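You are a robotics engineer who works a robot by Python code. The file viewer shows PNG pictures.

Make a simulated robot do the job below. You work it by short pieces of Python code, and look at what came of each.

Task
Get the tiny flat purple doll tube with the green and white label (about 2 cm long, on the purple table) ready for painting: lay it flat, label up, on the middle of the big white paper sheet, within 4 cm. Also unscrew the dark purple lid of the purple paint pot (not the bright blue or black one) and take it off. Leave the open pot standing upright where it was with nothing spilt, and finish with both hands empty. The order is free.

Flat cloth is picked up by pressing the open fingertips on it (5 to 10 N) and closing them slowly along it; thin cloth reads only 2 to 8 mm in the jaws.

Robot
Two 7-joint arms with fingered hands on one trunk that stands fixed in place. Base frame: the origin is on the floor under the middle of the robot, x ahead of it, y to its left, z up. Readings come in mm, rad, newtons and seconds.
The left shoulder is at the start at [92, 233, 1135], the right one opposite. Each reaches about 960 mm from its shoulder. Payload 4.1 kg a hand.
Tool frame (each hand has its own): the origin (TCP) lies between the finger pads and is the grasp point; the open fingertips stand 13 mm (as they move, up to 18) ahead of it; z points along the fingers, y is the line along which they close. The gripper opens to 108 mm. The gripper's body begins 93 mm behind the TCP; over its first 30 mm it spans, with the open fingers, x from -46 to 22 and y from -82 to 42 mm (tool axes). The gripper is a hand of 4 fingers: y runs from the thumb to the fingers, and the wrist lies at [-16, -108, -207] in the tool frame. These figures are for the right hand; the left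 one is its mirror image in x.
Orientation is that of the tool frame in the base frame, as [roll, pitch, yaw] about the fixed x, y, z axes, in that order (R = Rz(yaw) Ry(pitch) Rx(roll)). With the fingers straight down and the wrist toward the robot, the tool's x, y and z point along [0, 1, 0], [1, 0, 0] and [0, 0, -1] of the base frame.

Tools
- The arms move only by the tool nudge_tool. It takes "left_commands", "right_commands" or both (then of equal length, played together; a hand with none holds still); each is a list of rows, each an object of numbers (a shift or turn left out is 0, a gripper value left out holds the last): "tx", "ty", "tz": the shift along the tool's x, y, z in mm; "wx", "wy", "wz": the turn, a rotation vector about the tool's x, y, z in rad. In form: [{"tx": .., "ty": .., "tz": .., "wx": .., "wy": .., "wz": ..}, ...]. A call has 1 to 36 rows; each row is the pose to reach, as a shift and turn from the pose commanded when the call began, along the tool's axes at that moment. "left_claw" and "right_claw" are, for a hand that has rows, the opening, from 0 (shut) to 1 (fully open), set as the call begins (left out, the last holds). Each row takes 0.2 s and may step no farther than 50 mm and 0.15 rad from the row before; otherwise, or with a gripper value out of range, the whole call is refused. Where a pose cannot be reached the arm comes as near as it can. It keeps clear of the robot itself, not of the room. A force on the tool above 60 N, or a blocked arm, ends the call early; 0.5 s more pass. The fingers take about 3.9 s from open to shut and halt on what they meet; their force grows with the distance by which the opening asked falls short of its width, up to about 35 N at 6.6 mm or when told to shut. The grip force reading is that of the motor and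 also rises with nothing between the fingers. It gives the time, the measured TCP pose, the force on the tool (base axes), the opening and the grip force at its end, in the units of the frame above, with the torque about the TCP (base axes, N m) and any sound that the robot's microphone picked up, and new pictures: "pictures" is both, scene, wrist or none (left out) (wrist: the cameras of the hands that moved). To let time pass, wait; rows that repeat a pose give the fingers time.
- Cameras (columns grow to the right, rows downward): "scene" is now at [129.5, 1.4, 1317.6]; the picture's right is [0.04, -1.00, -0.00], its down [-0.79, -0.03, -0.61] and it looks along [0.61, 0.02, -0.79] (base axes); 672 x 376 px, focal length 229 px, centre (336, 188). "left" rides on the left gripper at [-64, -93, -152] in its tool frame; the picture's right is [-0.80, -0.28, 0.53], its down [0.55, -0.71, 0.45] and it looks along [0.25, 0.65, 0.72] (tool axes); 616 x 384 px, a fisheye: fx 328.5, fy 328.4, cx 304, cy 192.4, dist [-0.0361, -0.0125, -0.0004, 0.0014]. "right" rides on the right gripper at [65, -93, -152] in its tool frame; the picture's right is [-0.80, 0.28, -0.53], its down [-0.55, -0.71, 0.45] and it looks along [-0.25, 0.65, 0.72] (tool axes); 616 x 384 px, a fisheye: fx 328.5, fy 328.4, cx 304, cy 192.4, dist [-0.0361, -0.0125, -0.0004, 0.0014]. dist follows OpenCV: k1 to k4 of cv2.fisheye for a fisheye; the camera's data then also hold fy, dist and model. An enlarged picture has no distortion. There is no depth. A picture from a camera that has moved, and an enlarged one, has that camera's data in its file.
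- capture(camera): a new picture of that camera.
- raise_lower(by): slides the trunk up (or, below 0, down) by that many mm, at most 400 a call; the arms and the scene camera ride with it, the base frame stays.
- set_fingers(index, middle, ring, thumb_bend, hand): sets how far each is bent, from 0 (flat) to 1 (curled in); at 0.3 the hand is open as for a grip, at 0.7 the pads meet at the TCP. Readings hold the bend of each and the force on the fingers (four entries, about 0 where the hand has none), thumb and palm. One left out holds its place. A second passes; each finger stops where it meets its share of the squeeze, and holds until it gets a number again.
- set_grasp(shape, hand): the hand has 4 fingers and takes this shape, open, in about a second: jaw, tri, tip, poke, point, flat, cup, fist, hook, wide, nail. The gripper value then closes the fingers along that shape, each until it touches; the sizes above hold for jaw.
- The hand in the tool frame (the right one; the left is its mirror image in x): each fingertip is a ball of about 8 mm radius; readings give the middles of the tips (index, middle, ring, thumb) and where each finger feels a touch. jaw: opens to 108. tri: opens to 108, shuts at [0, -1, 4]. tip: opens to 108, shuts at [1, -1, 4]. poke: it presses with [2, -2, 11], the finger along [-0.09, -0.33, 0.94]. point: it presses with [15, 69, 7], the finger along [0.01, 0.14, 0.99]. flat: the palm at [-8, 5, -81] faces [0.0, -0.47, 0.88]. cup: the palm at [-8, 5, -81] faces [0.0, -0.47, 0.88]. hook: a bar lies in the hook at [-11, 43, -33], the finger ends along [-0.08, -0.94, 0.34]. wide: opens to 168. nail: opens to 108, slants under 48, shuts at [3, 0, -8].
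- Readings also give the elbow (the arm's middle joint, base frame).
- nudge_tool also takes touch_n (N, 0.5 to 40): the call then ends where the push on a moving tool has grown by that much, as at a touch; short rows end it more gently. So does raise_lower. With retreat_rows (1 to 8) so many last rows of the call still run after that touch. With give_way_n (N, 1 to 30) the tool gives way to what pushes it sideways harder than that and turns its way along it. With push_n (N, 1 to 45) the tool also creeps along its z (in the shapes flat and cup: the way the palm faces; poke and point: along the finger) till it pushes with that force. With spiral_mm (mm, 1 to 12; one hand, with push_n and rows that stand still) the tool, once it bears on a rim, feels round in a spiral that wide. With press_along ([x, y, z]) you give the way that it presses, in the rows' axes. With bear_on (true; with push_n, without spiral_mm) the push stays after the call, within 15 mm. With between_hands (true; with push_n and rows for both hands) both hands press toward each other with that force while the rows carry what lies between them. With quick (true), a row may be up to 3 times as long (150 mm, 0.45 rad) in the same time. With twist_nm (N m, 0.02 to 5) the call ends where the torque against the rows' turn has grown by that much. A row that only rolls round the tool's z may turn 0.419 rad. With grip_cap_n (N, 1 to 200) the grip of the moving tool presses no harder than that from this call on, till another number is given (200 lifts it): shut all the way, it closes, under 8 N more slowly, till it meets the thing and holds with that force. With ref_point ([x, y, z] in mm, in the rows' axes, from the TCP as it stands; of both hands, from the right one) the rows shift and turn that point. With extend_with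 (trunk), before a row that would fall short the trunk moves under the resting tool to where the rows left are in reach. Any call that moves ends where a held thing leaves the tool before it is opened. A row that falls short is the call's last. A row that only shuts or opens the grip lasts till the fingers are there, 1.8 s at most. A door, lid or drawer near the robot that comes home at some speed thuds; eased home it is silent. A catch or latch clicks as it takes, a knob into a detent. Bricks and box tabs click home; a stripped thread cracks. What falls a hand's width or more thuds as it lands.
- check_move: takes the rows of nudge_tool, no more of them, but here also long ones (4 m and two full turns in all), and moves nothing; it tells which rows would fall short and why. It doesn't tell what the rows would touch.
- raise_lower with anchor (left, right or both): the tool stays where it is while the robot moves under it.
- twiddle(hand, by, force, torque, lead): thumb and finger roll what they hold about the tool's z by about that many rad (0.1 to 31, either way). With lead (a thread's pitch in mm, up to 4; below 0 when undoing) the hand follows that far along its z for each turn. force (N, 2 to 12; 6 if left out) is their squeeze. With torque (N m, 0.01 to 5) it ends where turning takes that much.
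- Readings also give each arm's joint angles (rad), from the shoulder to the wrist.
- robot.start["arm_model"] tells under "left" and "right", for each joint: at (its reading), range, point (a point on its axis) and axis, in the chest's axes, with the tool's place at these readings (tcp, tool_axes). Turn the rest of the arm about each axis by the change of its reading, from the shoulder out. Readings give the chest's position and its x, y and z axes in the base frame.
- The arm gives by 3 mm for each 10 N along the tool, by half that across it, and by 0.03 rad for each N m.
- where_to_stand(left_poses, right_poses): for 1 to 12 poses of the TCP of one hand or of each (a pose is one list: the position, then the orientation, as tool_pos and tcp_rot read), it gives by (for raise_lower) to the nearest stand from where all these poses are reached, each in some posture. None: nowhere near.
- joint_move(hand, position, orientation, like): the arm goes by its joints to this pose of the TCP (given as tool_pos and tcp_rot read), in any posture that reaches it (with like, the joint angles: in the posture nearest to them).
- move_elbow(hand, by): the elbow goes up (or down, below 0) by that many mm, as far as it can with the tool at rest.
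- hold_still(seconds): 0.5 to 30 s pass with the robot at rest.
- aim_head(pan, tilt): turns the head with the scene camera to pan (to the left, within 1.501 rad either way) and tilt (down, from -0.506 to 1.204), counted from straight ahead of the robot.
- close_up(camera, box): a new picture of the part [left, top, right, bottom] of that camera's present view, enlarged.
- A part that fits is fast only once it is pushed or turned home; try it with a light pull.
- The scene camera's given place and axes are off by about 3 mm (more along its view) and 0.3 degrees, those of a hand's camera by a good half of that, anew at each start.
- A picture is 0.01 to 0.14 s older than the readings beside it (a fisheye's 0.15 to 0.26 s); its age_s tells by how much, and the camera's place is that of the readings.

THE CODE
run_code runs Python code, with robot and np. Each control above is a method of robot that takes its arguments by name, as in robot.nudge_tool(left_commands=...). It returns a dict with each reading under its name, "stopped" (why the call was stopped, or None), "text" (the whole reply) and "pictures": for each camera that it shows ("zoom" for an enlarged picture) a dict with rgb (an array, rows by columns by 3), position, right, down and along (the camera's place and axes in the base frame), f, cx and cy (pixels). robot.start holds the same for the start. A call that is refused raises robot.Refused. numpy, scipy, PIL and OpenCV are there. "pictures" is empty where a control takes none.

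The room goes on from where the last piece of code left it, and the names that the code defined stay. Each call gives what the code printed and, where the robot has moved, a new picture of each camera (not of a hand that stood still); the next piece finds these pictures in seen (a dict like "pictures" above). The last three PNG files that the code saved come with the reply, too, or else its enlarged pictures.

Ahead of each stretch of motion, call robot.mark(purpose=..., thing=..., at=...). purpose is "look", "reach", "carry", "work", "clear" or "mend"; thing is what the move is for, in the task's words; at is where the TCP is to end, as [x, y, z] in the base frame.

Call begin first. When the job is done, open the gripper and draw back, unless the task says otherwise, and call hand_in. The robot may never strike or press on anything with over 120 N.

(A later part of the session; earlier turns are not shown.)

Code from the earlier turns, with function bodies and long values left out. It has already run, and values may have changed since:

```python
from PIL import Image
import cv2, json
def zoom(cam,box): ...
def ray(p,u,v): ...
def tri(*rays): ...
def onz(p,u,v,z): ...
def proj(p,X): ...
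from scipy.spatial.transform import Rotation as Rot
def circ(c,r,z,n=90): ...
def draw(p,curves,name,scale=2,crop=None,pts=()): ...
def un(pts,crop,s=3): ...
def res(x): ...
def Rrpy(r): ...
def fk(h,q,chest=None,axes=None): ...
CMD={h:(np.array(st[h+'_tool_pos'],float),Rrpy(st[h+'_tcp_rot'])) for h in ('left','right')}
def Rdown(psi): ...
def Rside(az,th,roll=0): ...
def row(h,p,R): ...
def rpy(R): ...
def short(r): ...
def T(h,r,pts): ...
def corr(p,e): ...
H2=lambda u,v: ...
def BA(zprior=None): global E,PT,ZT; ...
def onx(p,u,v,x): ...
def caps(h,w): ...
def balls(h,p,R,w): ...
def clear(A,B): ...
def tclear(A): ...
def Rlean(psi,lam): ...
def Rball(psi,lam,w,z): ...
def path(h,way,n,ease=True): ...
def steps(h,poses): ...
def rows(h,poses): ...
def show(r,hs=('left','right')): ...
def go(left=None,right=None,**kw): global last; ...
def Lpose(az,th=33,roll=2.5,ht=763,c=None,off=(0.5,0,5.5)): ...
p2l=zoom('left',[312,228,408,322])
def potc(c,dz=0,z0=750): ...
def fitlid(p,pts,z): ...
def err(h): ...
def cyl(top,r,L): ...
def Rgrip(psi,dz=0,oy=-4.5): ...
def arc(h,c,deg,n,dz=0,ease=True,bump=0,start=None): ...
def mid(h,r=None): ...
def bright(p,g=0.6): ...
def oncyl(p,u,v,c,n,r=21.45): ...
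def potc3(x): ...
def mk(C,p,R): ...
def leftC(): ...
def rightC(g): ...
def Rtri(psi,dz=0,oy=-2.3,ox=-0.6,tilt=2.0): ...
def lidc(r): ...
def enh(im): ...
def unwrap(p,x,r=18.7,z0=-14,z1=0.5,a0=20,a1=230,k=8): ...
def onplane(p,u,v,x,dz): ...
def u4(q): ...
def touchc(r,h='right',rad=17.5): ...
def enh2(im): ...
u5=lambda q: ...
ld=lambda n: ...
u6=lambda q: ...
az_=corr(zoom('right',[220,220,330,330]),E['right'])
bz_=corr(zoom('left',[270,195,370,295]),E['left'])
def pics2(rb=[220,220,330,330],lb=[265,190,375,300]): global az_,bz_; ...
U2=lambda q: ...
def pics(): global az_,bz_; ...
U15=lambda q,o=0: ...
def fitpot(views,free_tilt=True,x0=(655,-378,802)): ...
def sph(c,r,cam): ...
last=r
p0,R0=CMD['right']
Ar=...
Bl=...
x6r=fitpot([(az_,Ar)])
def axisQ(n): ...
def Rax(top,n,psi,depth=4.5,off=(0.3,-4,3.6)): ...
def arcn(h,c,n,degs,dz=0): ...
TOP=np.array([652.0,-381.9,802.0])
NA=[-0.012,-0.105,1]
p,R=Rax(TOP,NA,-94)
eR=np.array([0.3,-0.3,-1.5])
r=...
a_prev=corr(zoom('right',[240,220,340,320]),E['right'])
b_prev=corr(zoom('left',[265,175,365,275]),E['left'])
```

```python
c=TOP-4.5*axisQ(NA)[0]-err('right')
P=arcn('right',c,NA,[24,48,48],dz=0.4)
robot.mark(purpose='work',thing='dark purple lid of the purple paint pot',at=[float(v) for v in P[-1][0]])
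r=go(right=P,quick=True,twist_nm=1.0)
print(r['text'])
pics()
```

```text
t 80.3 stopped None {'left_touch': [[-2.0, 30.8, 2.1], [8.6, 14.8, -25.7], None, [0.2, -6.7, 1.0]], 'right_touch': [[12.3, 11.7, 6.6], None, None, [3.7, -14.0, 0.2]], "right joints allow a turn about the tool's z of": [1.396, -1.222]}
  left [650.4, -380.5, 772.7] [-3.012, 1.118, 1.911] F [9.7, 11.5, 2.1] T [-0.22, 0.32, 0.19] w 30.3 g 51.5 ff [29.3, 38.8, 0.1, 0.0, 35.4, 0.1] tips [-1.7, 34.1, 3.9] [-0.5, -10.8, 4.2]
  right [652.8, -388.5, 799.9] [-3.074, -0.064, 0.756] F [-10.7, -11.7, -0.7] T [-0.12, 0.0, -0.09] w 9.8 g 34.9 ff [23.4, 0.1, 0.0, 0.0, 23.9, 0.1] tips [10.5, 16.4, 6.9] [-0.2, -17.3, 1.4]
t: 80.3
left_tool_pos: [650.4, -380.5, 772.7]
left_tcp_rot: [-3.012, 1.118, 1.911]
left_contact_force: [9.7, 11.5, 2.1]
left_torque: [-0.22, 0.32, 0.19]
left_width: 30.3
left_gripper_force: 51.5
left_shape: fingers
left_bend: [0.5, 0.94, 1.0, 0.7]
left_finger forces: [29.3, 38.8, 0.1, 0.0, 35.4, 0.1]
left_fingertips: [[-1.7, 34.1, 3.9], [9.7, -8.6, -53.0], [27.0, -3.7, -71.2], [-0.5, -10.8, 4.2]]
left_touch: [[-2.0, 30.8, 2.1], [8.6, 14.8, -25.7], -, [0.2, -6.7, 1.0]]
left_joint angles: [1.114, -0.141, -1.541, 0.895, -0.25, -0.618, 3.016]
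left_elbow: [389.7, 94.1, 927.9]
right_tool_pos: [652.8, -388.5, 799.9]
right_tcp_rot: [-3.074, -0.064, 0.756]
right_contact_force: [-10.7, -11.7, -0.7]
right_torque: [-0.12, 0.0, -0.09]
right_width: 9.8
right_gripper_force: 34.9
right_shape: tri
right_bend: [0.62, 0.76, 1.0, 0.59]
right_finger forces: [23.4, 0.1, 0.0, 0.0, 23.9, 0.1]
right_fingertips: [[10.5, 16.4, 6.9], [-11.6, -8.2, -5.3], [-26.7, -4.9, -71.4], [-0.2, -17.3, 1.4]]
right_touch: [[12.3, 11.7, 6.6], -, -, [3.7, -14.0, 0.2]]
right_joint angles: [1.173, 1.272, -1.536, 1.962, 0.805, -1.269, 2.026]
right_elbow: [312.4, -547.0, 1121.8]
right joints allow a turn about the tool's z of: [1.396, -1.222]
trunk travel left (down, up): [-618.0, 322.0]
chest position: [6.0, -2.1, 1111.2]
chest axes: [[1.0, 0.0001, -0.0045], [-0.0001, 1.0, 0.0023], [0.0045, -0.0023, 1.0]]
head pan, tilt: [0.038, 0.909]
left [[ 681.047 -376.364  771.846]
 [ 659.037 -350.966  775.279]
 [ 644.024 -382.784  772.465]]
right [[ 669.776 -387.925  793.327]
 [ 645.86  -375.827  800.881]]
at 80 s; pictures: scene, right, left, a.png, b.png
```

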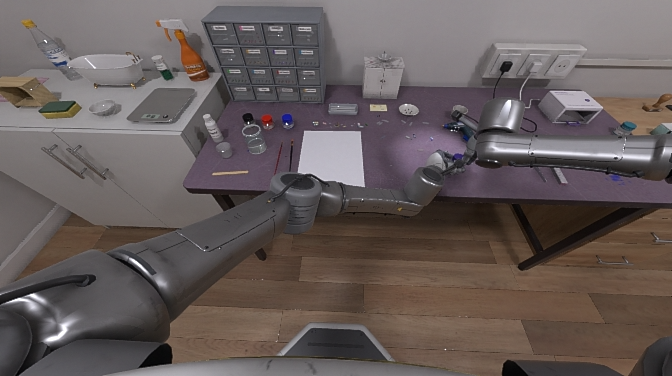

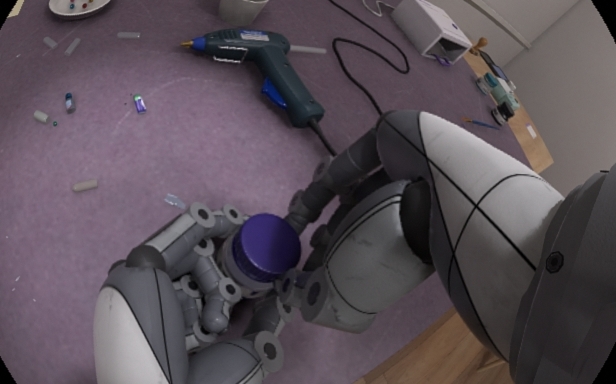

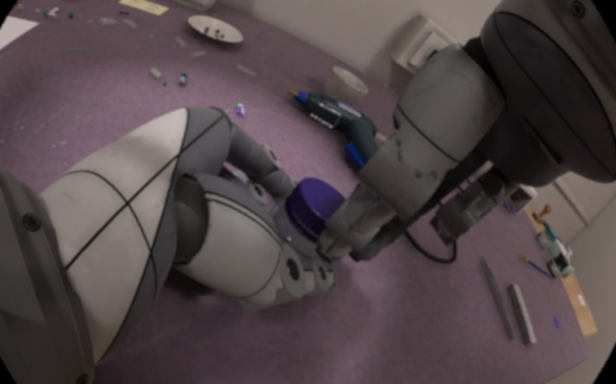

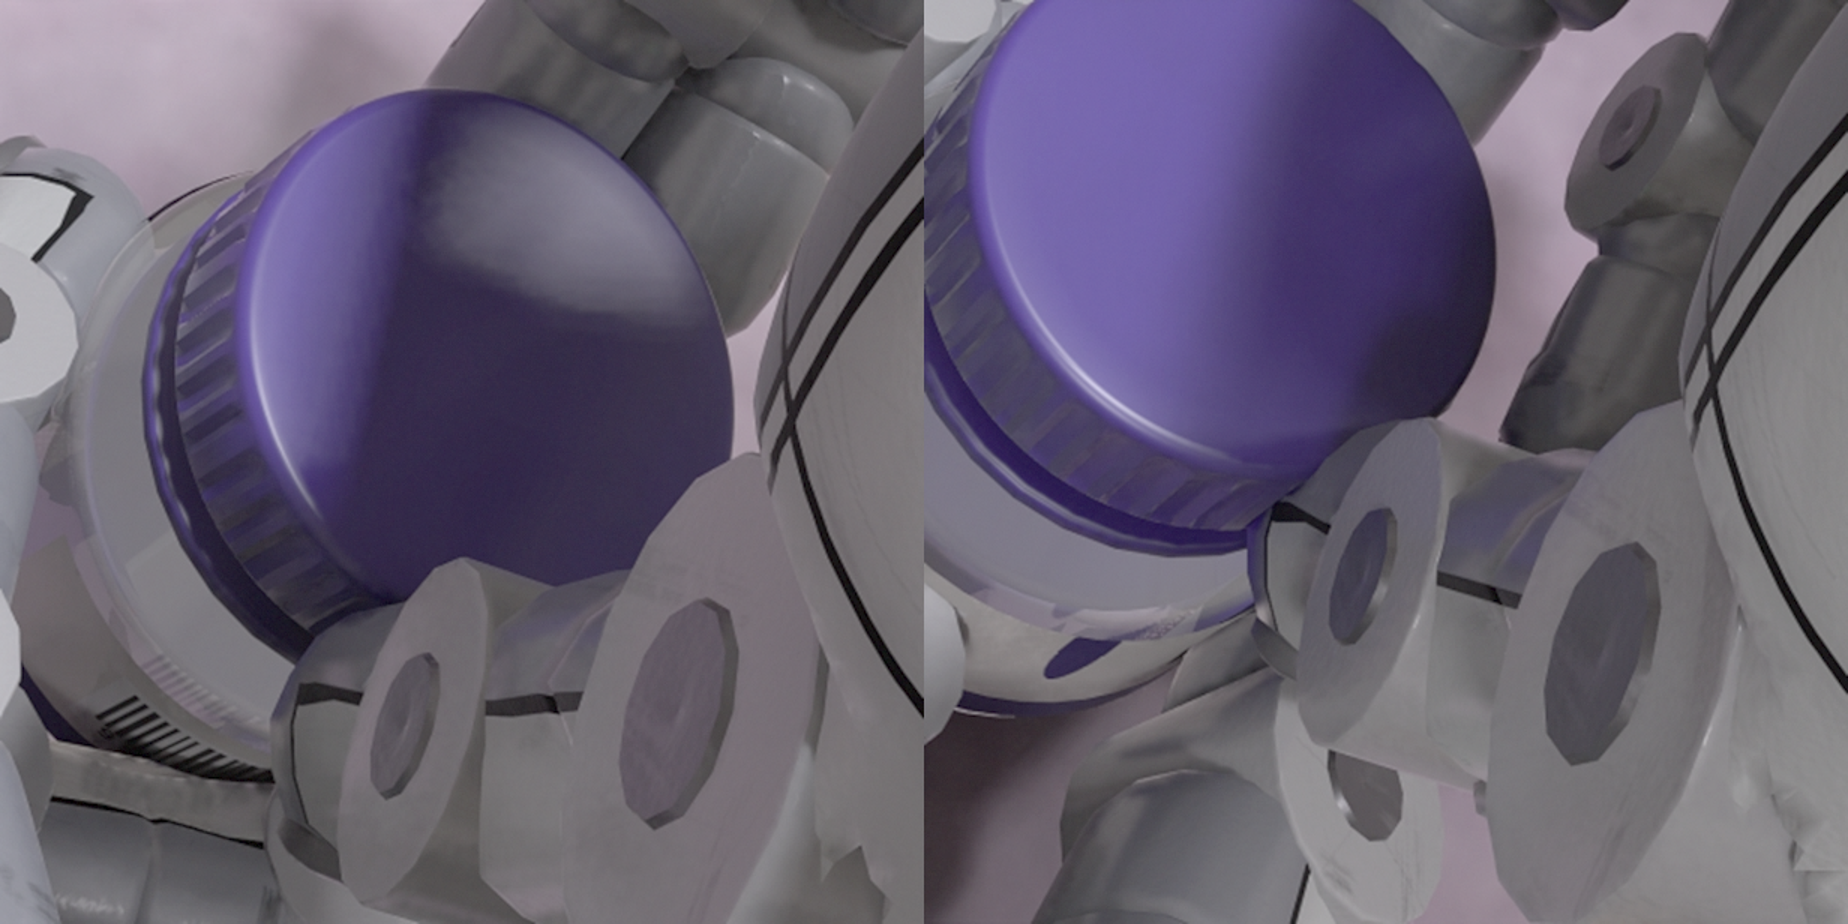

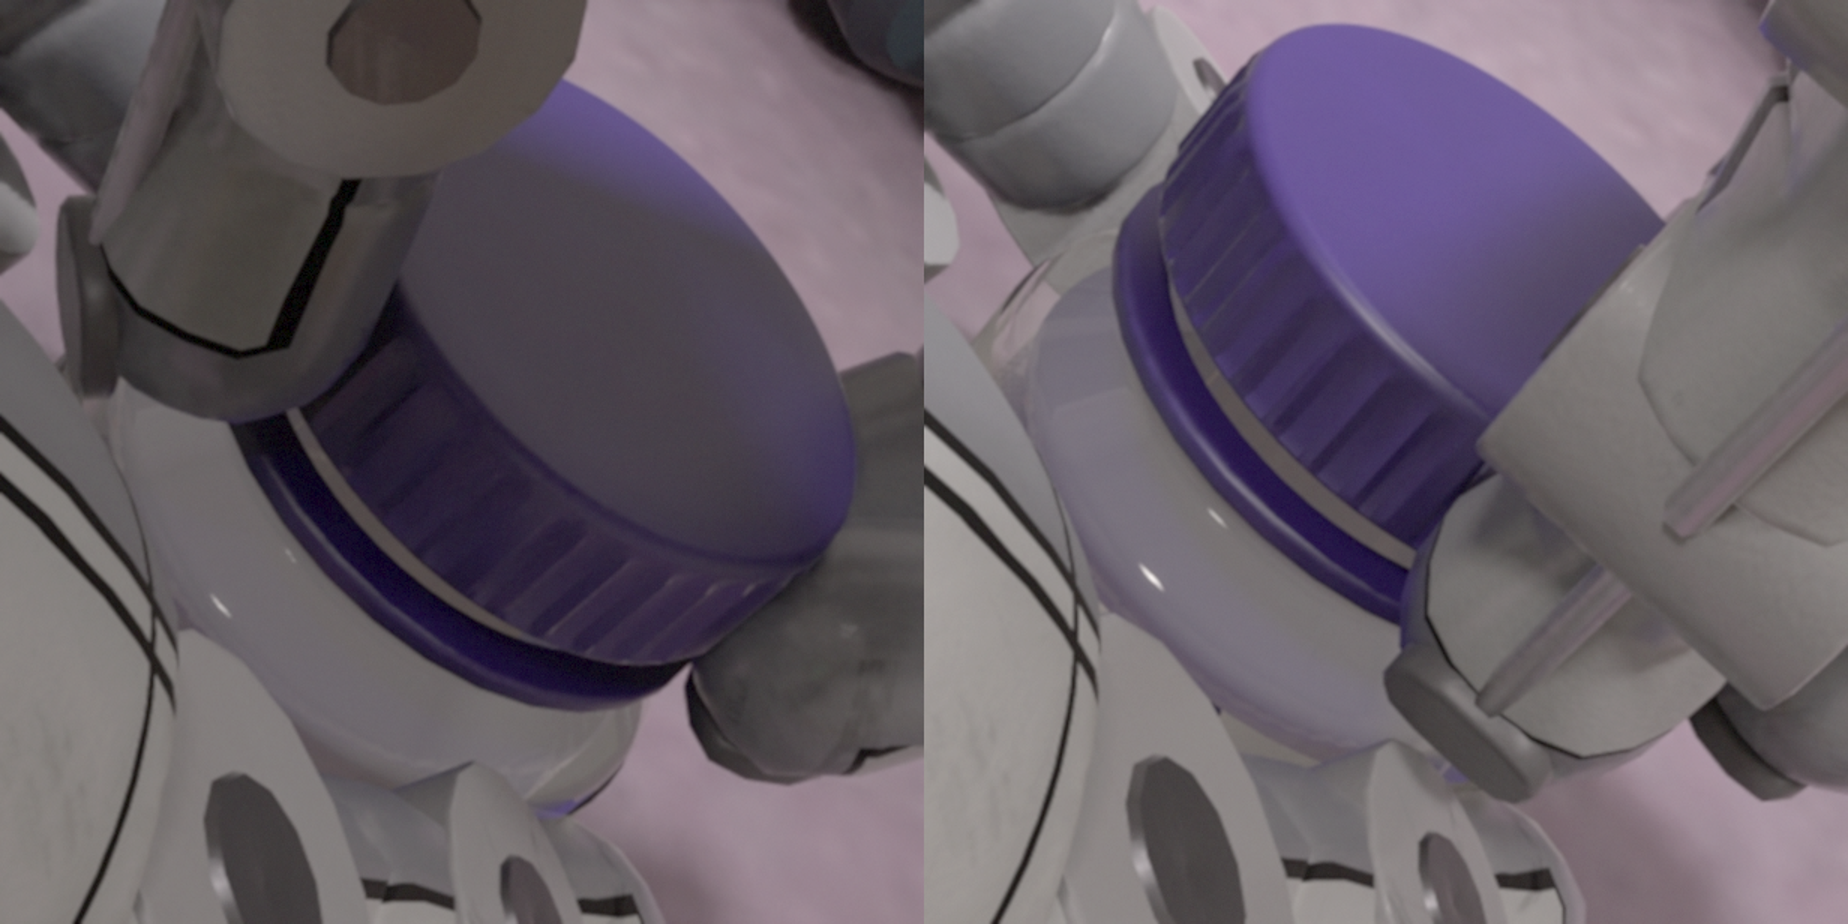

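```python
A1=corr(zoom('right',[215,200,325,310]),E['right']);B1=corr(zoom('left',[262,168,362,268]),E['left']);S1=corr(zoom('scene',[425,135,485,185]),E['scene'])
Image.fromarray(bright(A1)['rgb']).save('a.png');Image.fromarray(bright(B1)['rgb']).save('b.png');Image.fromarray(bright(S1)['rgb']).save('c.png')
print(A1['rgb'].shape,B1['rgb'].shape,S1['rgb'].shape)
```

```text
(616, 616, 3) (616, 616, 3) (376, 672, 3)
at 80 s; pictures: a.png, b.png, c.png
```

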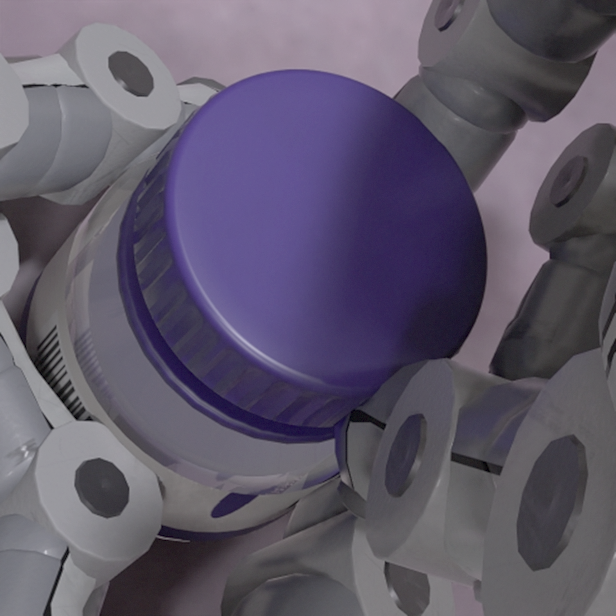

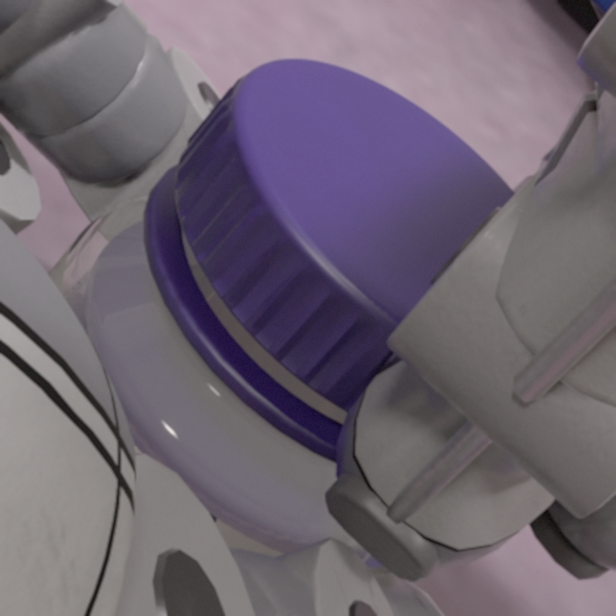

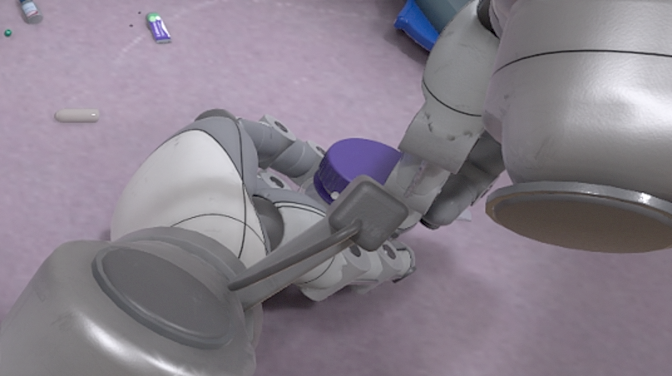

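```python
DA={'top':[(300,70),(360,82),(410,111),(455,160),(482,220),(487,265),(478,315),(240,81)],'lb':[(134,250),(145,297),(175,349),(215,390),(262,417),(310,427)]}
DB={'top':[(290,59),(340,68),(400,97),(460,140),(505,183)],'lb':[(177,205),(190,247),(217,291),(255,338),(300,378),(340,407)]}
x1=fitpot([(A1,DA),(B1,DB)],x0=(662,-375,802))
print('barcode',oncyl(A1,44,348,x1[:3],[x1[3],x1[4],1]),oncyl(A1,78,405,x1[:3],[x1[3],x1[4],1]),'drip',oncyl(A1,230,507,x1[:3],[x1[3],x1[4],1]))
draw(bright(A1),potc3(x1),'a.png');draw(bright(B1),potc3(x1),'b.png')
Image.fromarray(np.hstack([enh(q['rgb']) for q in (b_prev,B1)])).resize((2464,1232),Image.BICUBIC).save('c.png')
```

```text
[ 666.495 -376.217  801.745    0.105   -0.084   19.238] 0.3526169743673808
barcode (np.float64(76.43645743527306), np.float64(-30.651991331512246)) (np.float64(98.75962351260962), np.float64(-26.824414734232292)) drip (np.float64(155.03900990133957), np.float64(-26.99399035981737))
at 80 s; pictures: a.png, b.png
```

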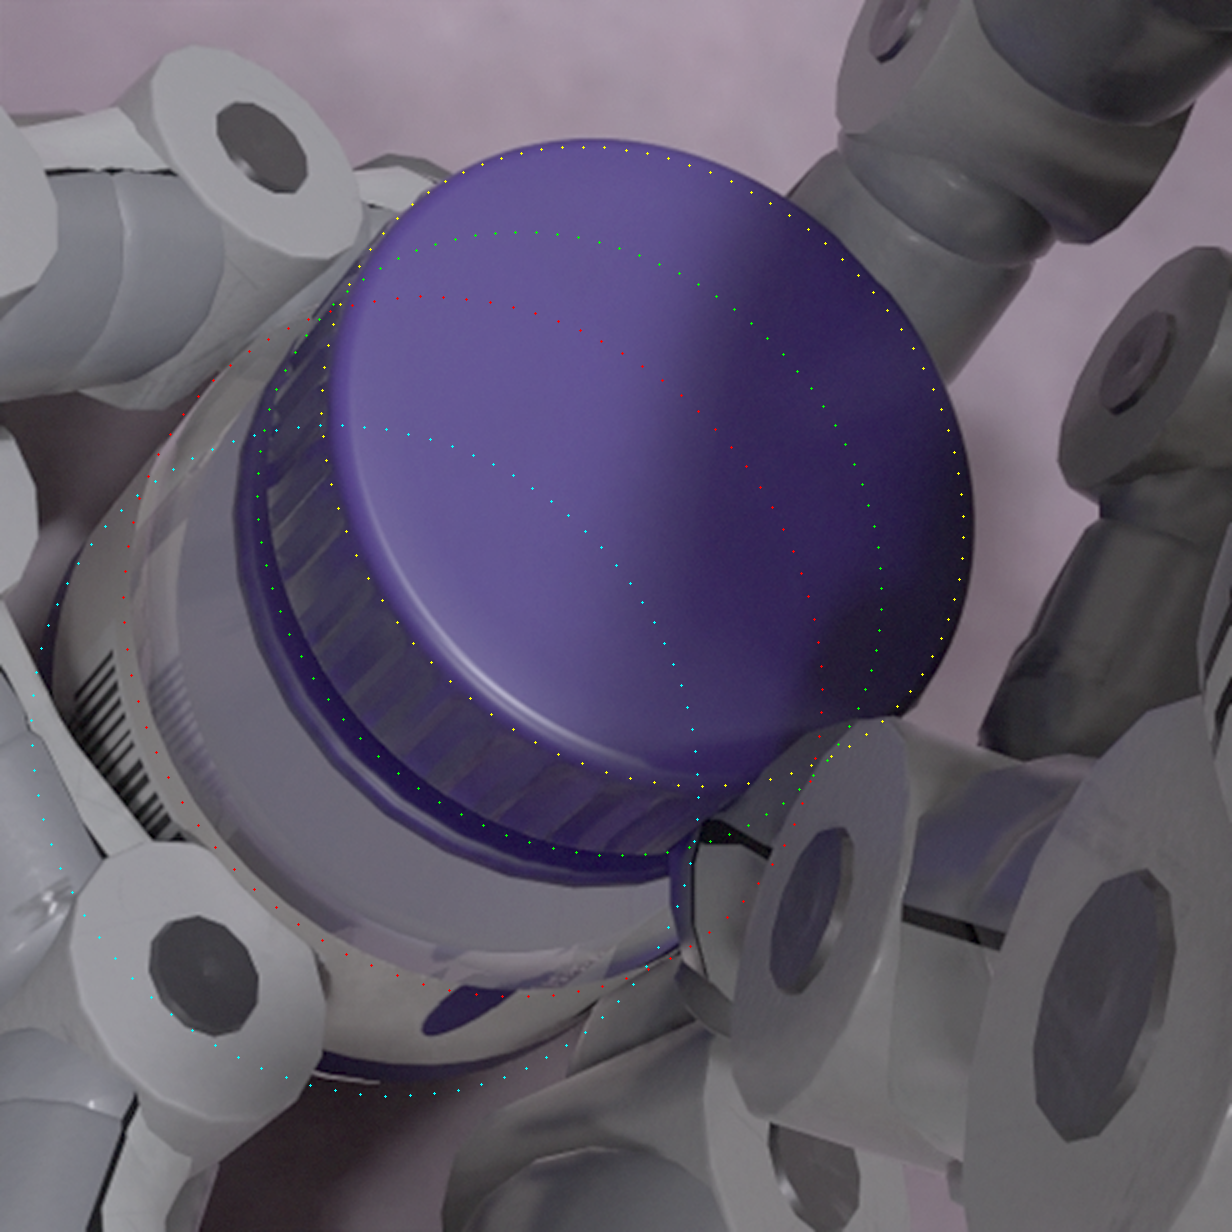

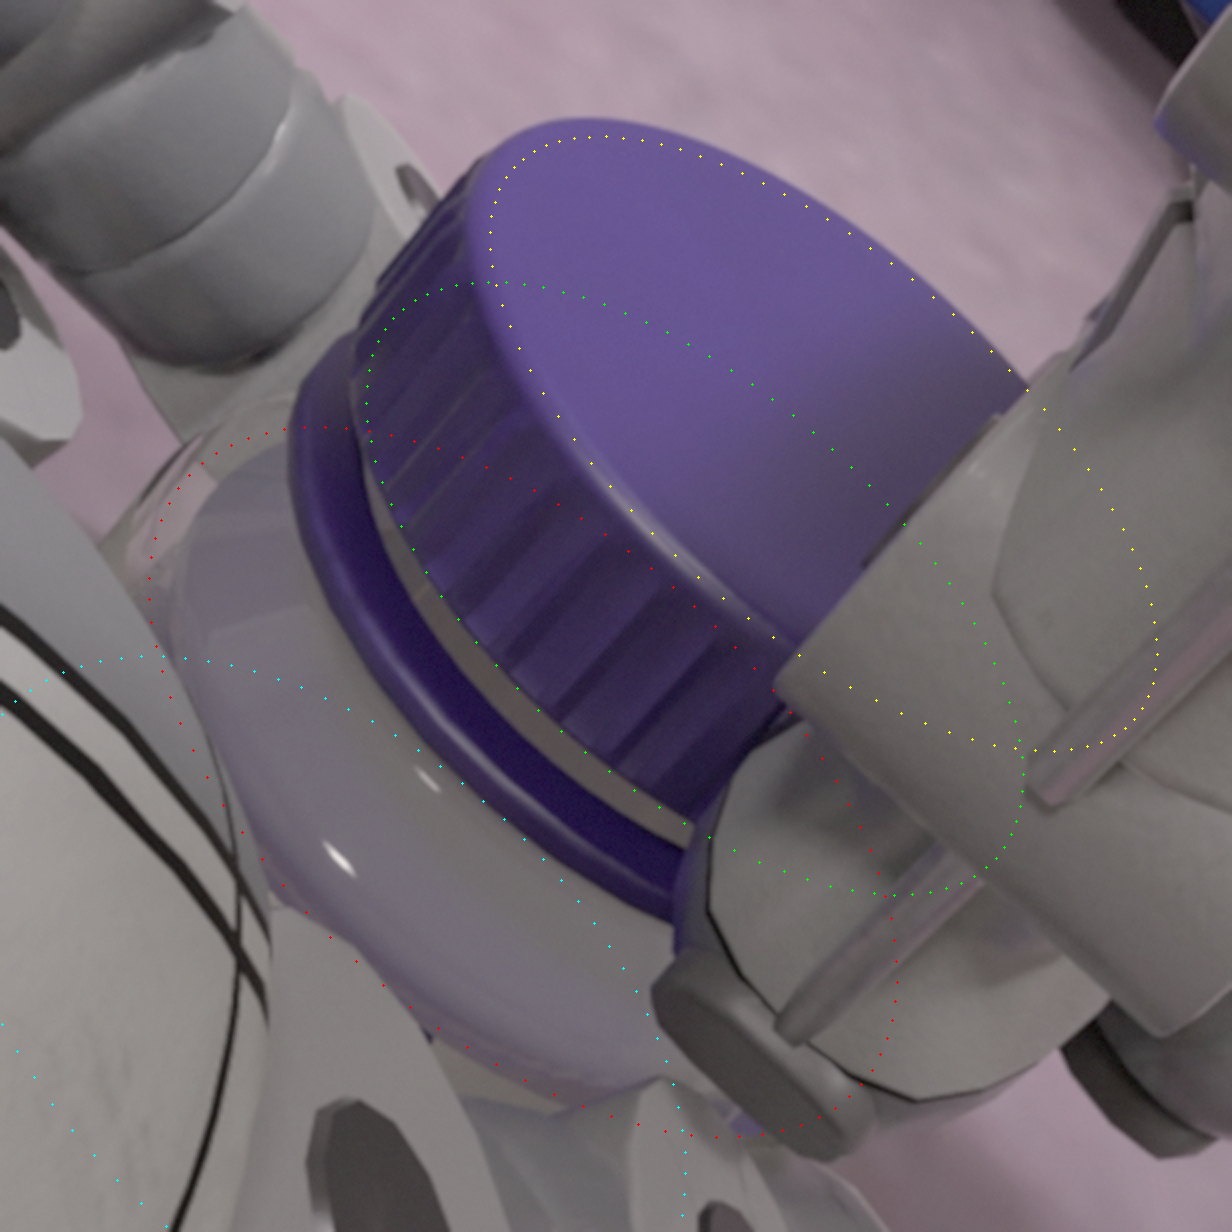

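```python
Image.fromarray(np.hstack([enh(q['rgb']) for q in (b_prev,B1)])).resize((1848,924),Image.BICUBIC).save('b.png')
Image.fromarray(np.hstack([enh(q['rgb']) for q in (a_prev,A1)])).resize((1848,924),Image.BICUBIC).save('a.png')
```

```text
at 80 s; pictures: b.png, a.png
```

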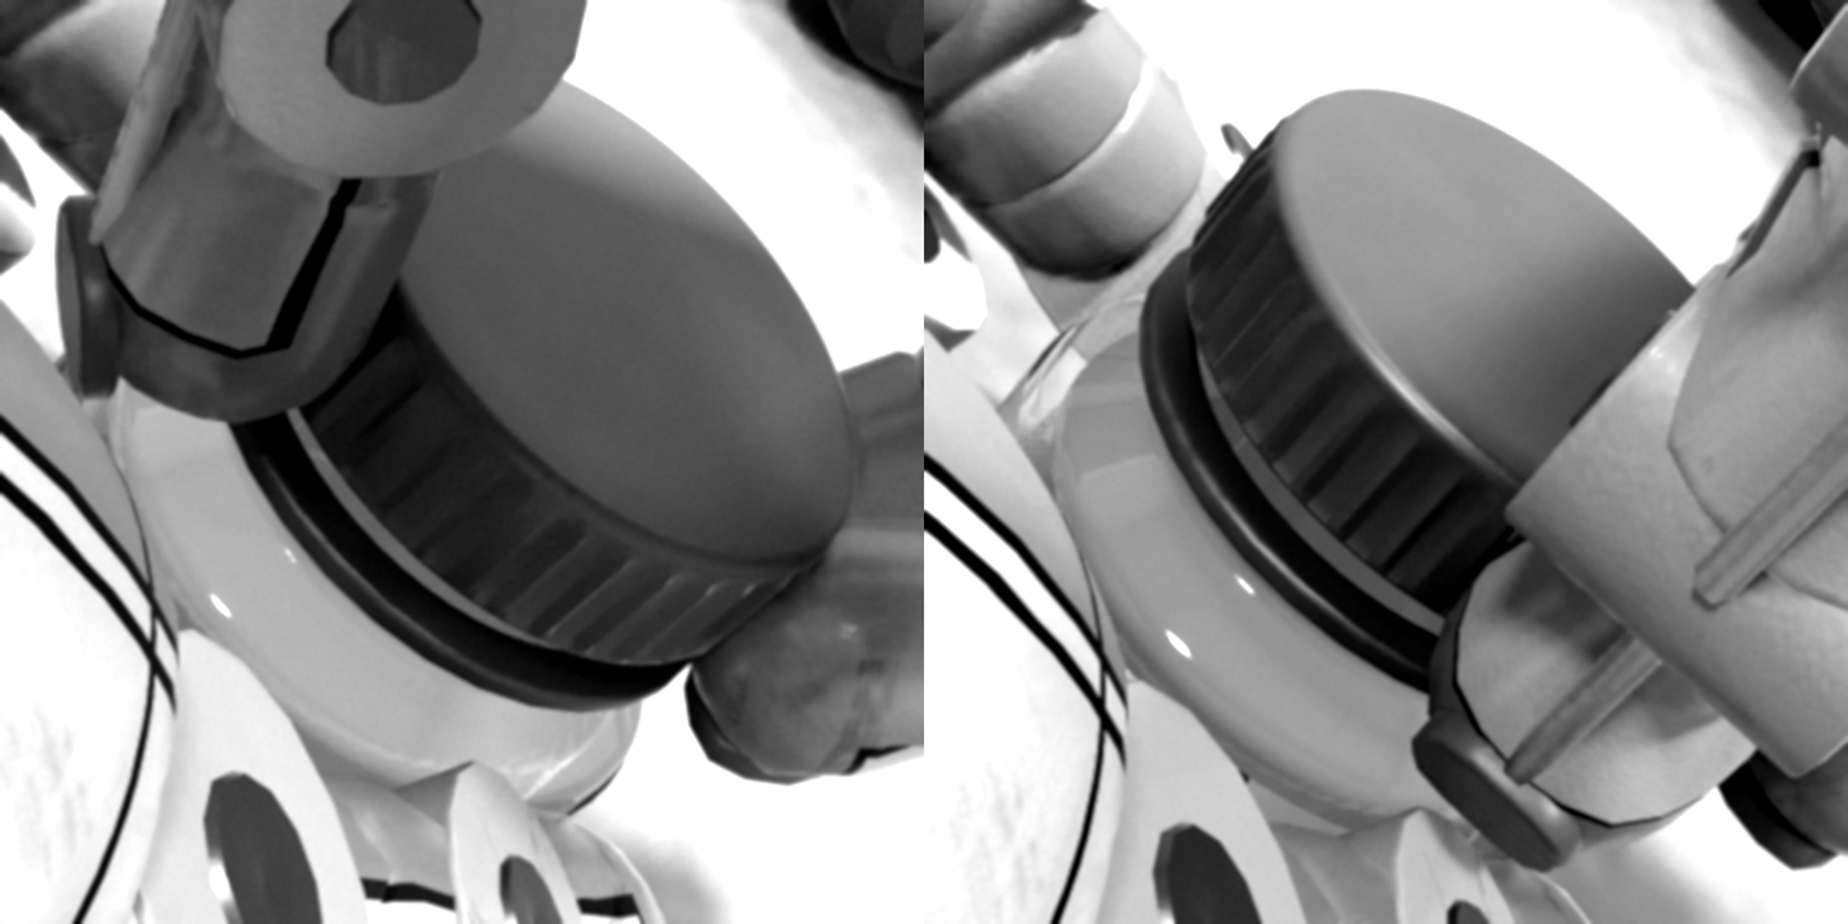

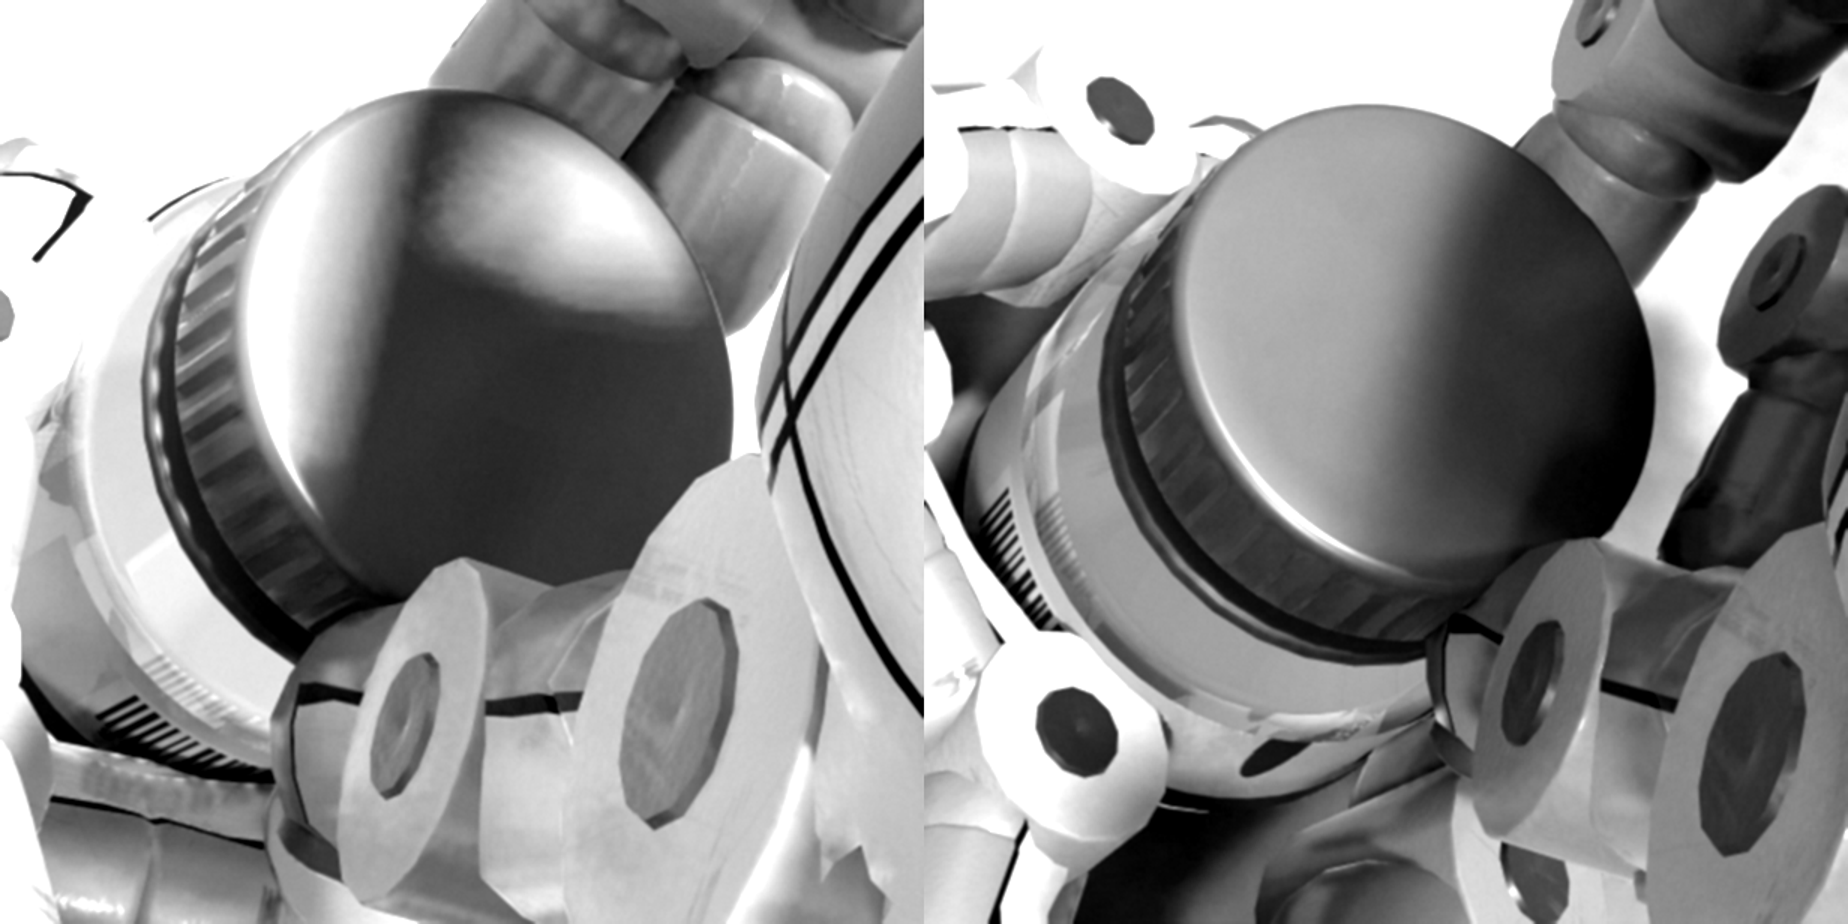

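```python
def unwrap(p,x,r=18.3,az=(100,220),z=(2,-20),k=40,ka=10):
    n,Q=axisQ([x[3],x[4],1]);A=np.radians(np.arange(az[0]*ka,az[1]*ka)/ka);Z=np.arange(z[0]*k,z[1]*k,-1)/k
    AA,ZZ=np.meshgrid(A,Z);X=np.stack([r*np.cos(AA),r*np.sin(AA),ZZ],-1).reshape(-1,3)@Q.T+x[:3]
    uv=proj(p,X).reshape(*AA.shape,2).astype(np.float32)
    return cv2.remap(p['rgb'],uv[...,0],uv[...,1],cv2.INTER_CUBIC)
s=lambda L:[((u+.5)/1.5-.5,(v+.5)/1.5-.5) for u,v in L]
D0={'top':s([(600,98),(680,154),(760,232),(820,323),(850,400),(858,450)]),'lb':s([(318,440),(360,494),(420,556),(480,605),(560,647),(620,662)])}
Da0={'top':s([(450,89),(530,106),(600,148),(670,230),(720,340),(733,430),(370,104),(300,160)]),'lb':s([(176,350),(180,420),(205,495),(245,565),(290,617)])}
x0_=fitpot([(b_prev,D0),(a_prev,Da0)],x0=TOP)
for p,x in ((b_prev,x0_),(B1,x1)):
    v=p['position']-x[:3];n,Q=axisQ([x[3],x[4],1]);v=v@Q;print(np.degrees(np.arctan2(v[1],v[0])),np.degrees(np.arctan2(v[2]+10,np.hypot(*v[:2])-18)))
u0=unwrap(b_prev,x0_,az=(80,220));u1=unwrap(B1,x1,az=(80,220))
Image.fromarray(np.vstack([enh(u0),enh(u1)])).save('a.png')
```

```text
[ 655.284 -381.139  804.05    -0.008   -0.056   17.386] 0.5525342626787312
142.79262055016105 38.623863571701726
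145.74519411592212 31.910526163577288
at 80 s; pictures: a.png
```

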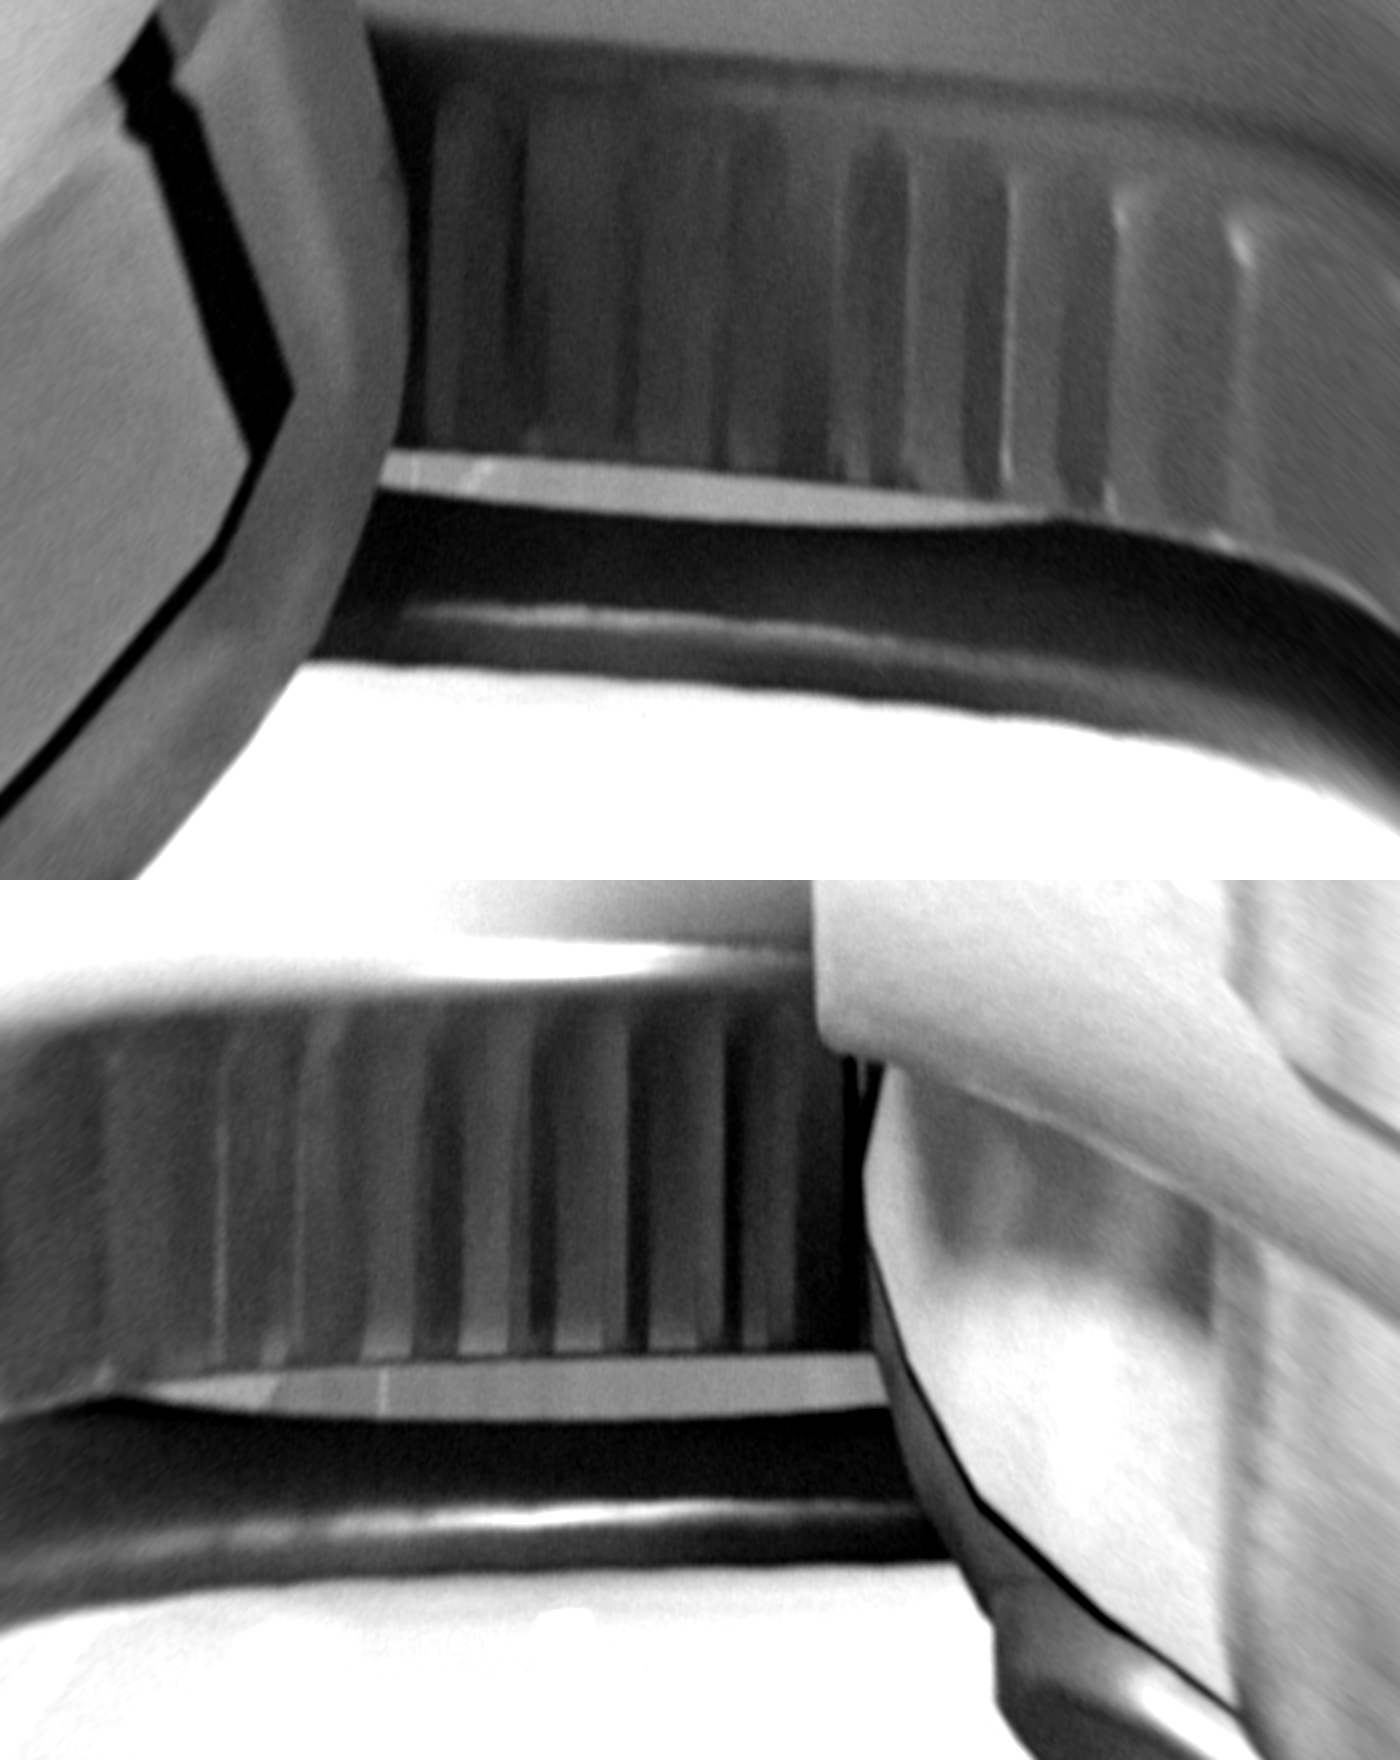

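```python
G=dict(globals())
L=[(k,v) for k,v in G.items() if isinstance(v,dict) and 'rgb' in v and 'position' in v]
seen_ids=set();LL=[]
for k,v in L:
    if id(v['rgb']) in seen_ids: continue
    seen_ids.add(id(v['rgb']));LL.append((k,v))
print([(k,v['rgb'].shape) for k,v in LL])
tiles=[]
for k,v in LL:
    t=cv2.resize(bright(v)['rgb'],(230,230),interpolation=cv2.INTER_AREA).copy();cv2.putText(t,k,(5,22),0,0.7,(255,255,0),2);tiles.append(t)
while len(tiles)%8: tiles.append(np.zeros((230,230,3),np.uint8))
Image.fromarray(np.vstack([np.hstack(tiles[i:i+8]) for i in range(0,len(tiles),8)])).save('a.png')
```

```text
[('ts', (376, 672, 3)), ('tr', (616, 616, 3)), ('tl', (616, 616, 3)), ('ps', (376, 672, 3)), ('pr', (616, 616, 3)), ('pp', (376, 672, 3)), ('a', (616, 616, 3)), ('b', (616, 616, 3)), ('hs', (376, 672, 3)), ('hr', (616, 616, 3)), ('hl', (376, 672, 3)), ('cs', (376, 672, 3)), ('cr', (616, 616, 3)), ('p', (616, 616, 3)), ('p2r', (616, 616, 3)), ('p2l', (616, 616, 3)), ('t2r', (616, 616, 3)), ('t2l', (616, 616, 3)), ('h2', (616, 616, 3)), ('ac', (616, 616, 3)), ('bc', (616, 616, 3)), ('a2', (616, 616, 3)), ('b2', (616, 616, 3)), ('b0', (616, 616, 3)), ('s_', (376, 672, 3)), ('b1', (616, 616, 3)), ('az_', (616, 616, 3)), ('bz_', (616, 616, 3)), ('a_prev', (616, 616, 3)), ('b_prev', (616, 616, 3)), ('zl', (616, 616, 3)), ('zl2', (616, 616, 3)), ('zr', (616, 616, 3)), ('A1', (616, 616, 3)), ('cam', (616, 616, 3)), ('S1', (376, 672, 3))]
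at 80 s; pictures: a.png
```

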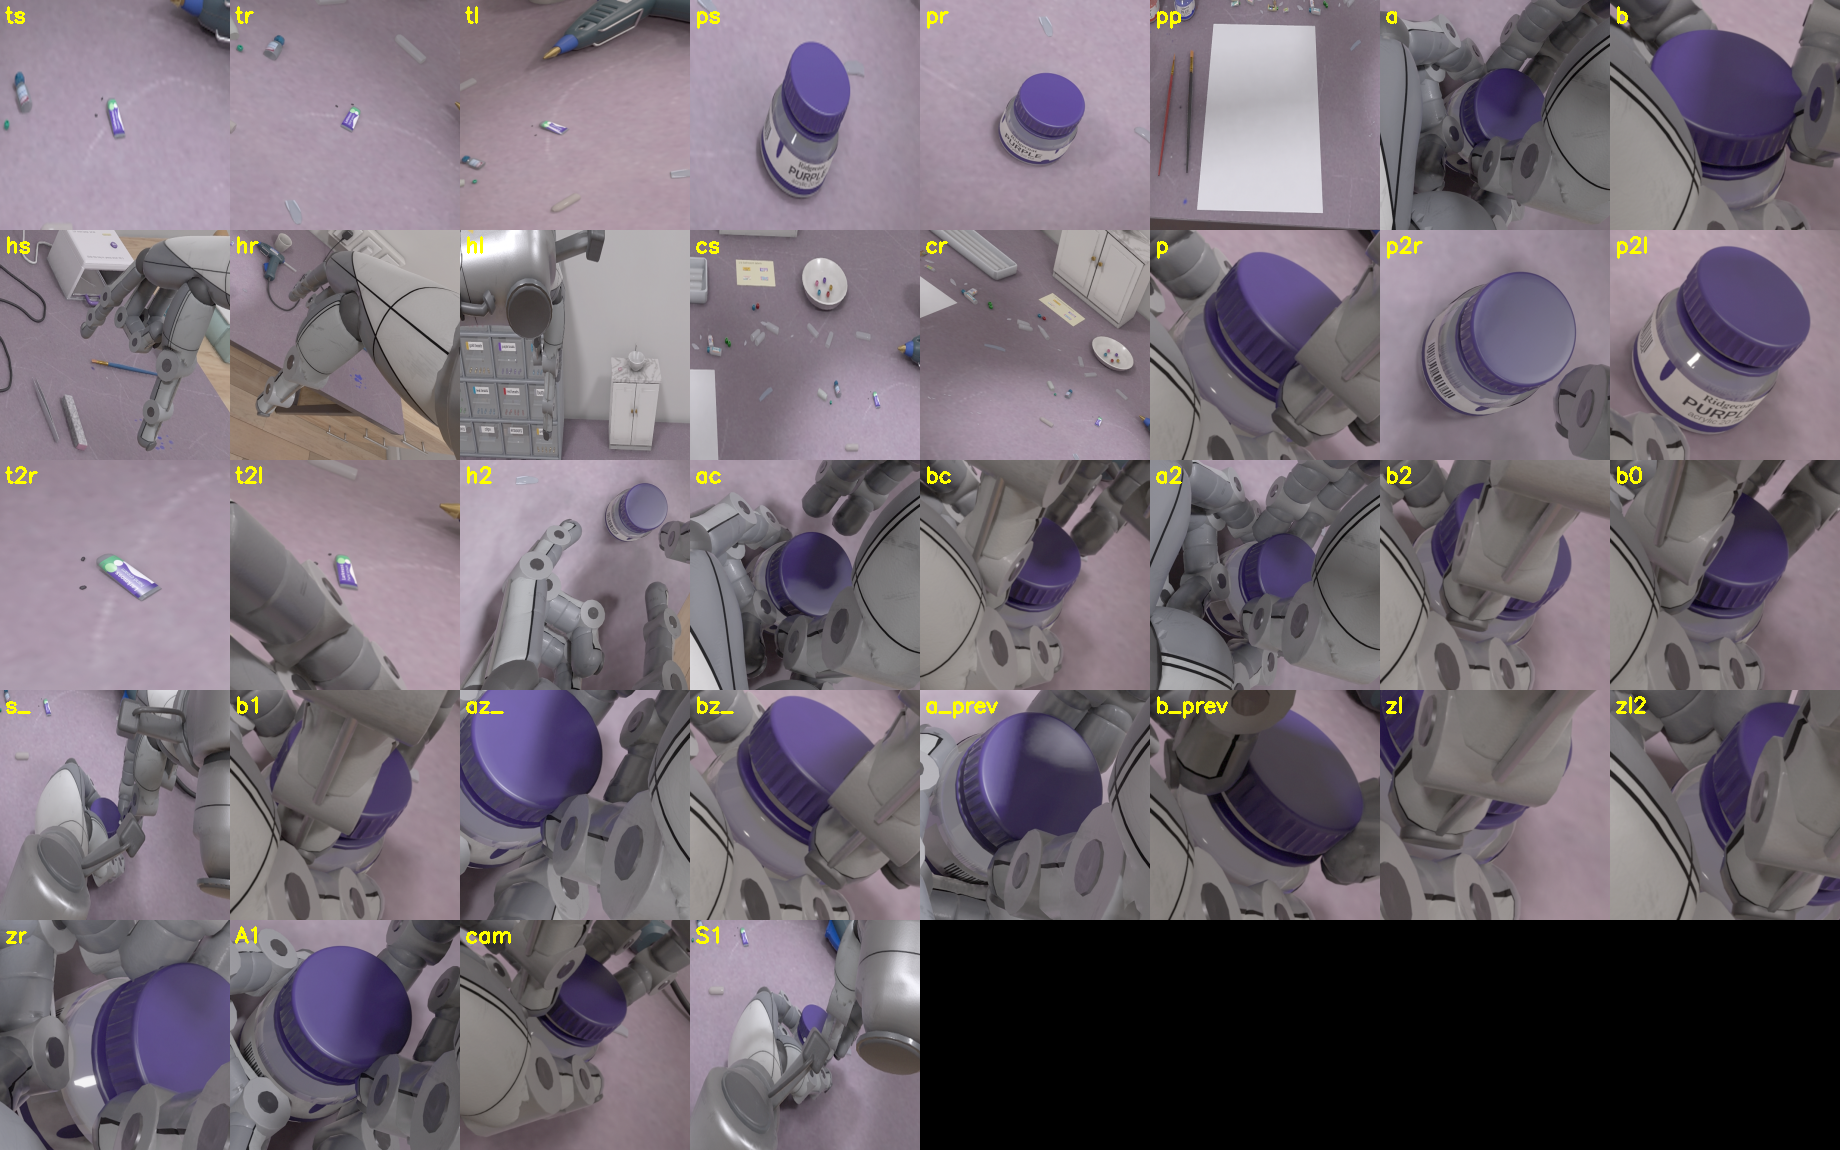

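```python
xi=np.array([639.6,-380.1,794.2,0,0,18.5])
q=p2l
v=q['position']-xi[:3];print(np.degrees(np.arctan2(v[1],v[0])),np.degrees(np.arctan2(v[2]+10,np.hypot(*v[:2])-18)))
q=corr(p2l,E['left'])
draw(bright(q),potc3(xi),'b.png')
u2=unwrap(q,xi,az=(80,220))
Image.fromarray(np.vstack([enh(u2),enh(u1)])).save('a.png')
```

```text
137.05708652438216 42.96666292589386
at 80 s; pictures: b.png, a.png
```

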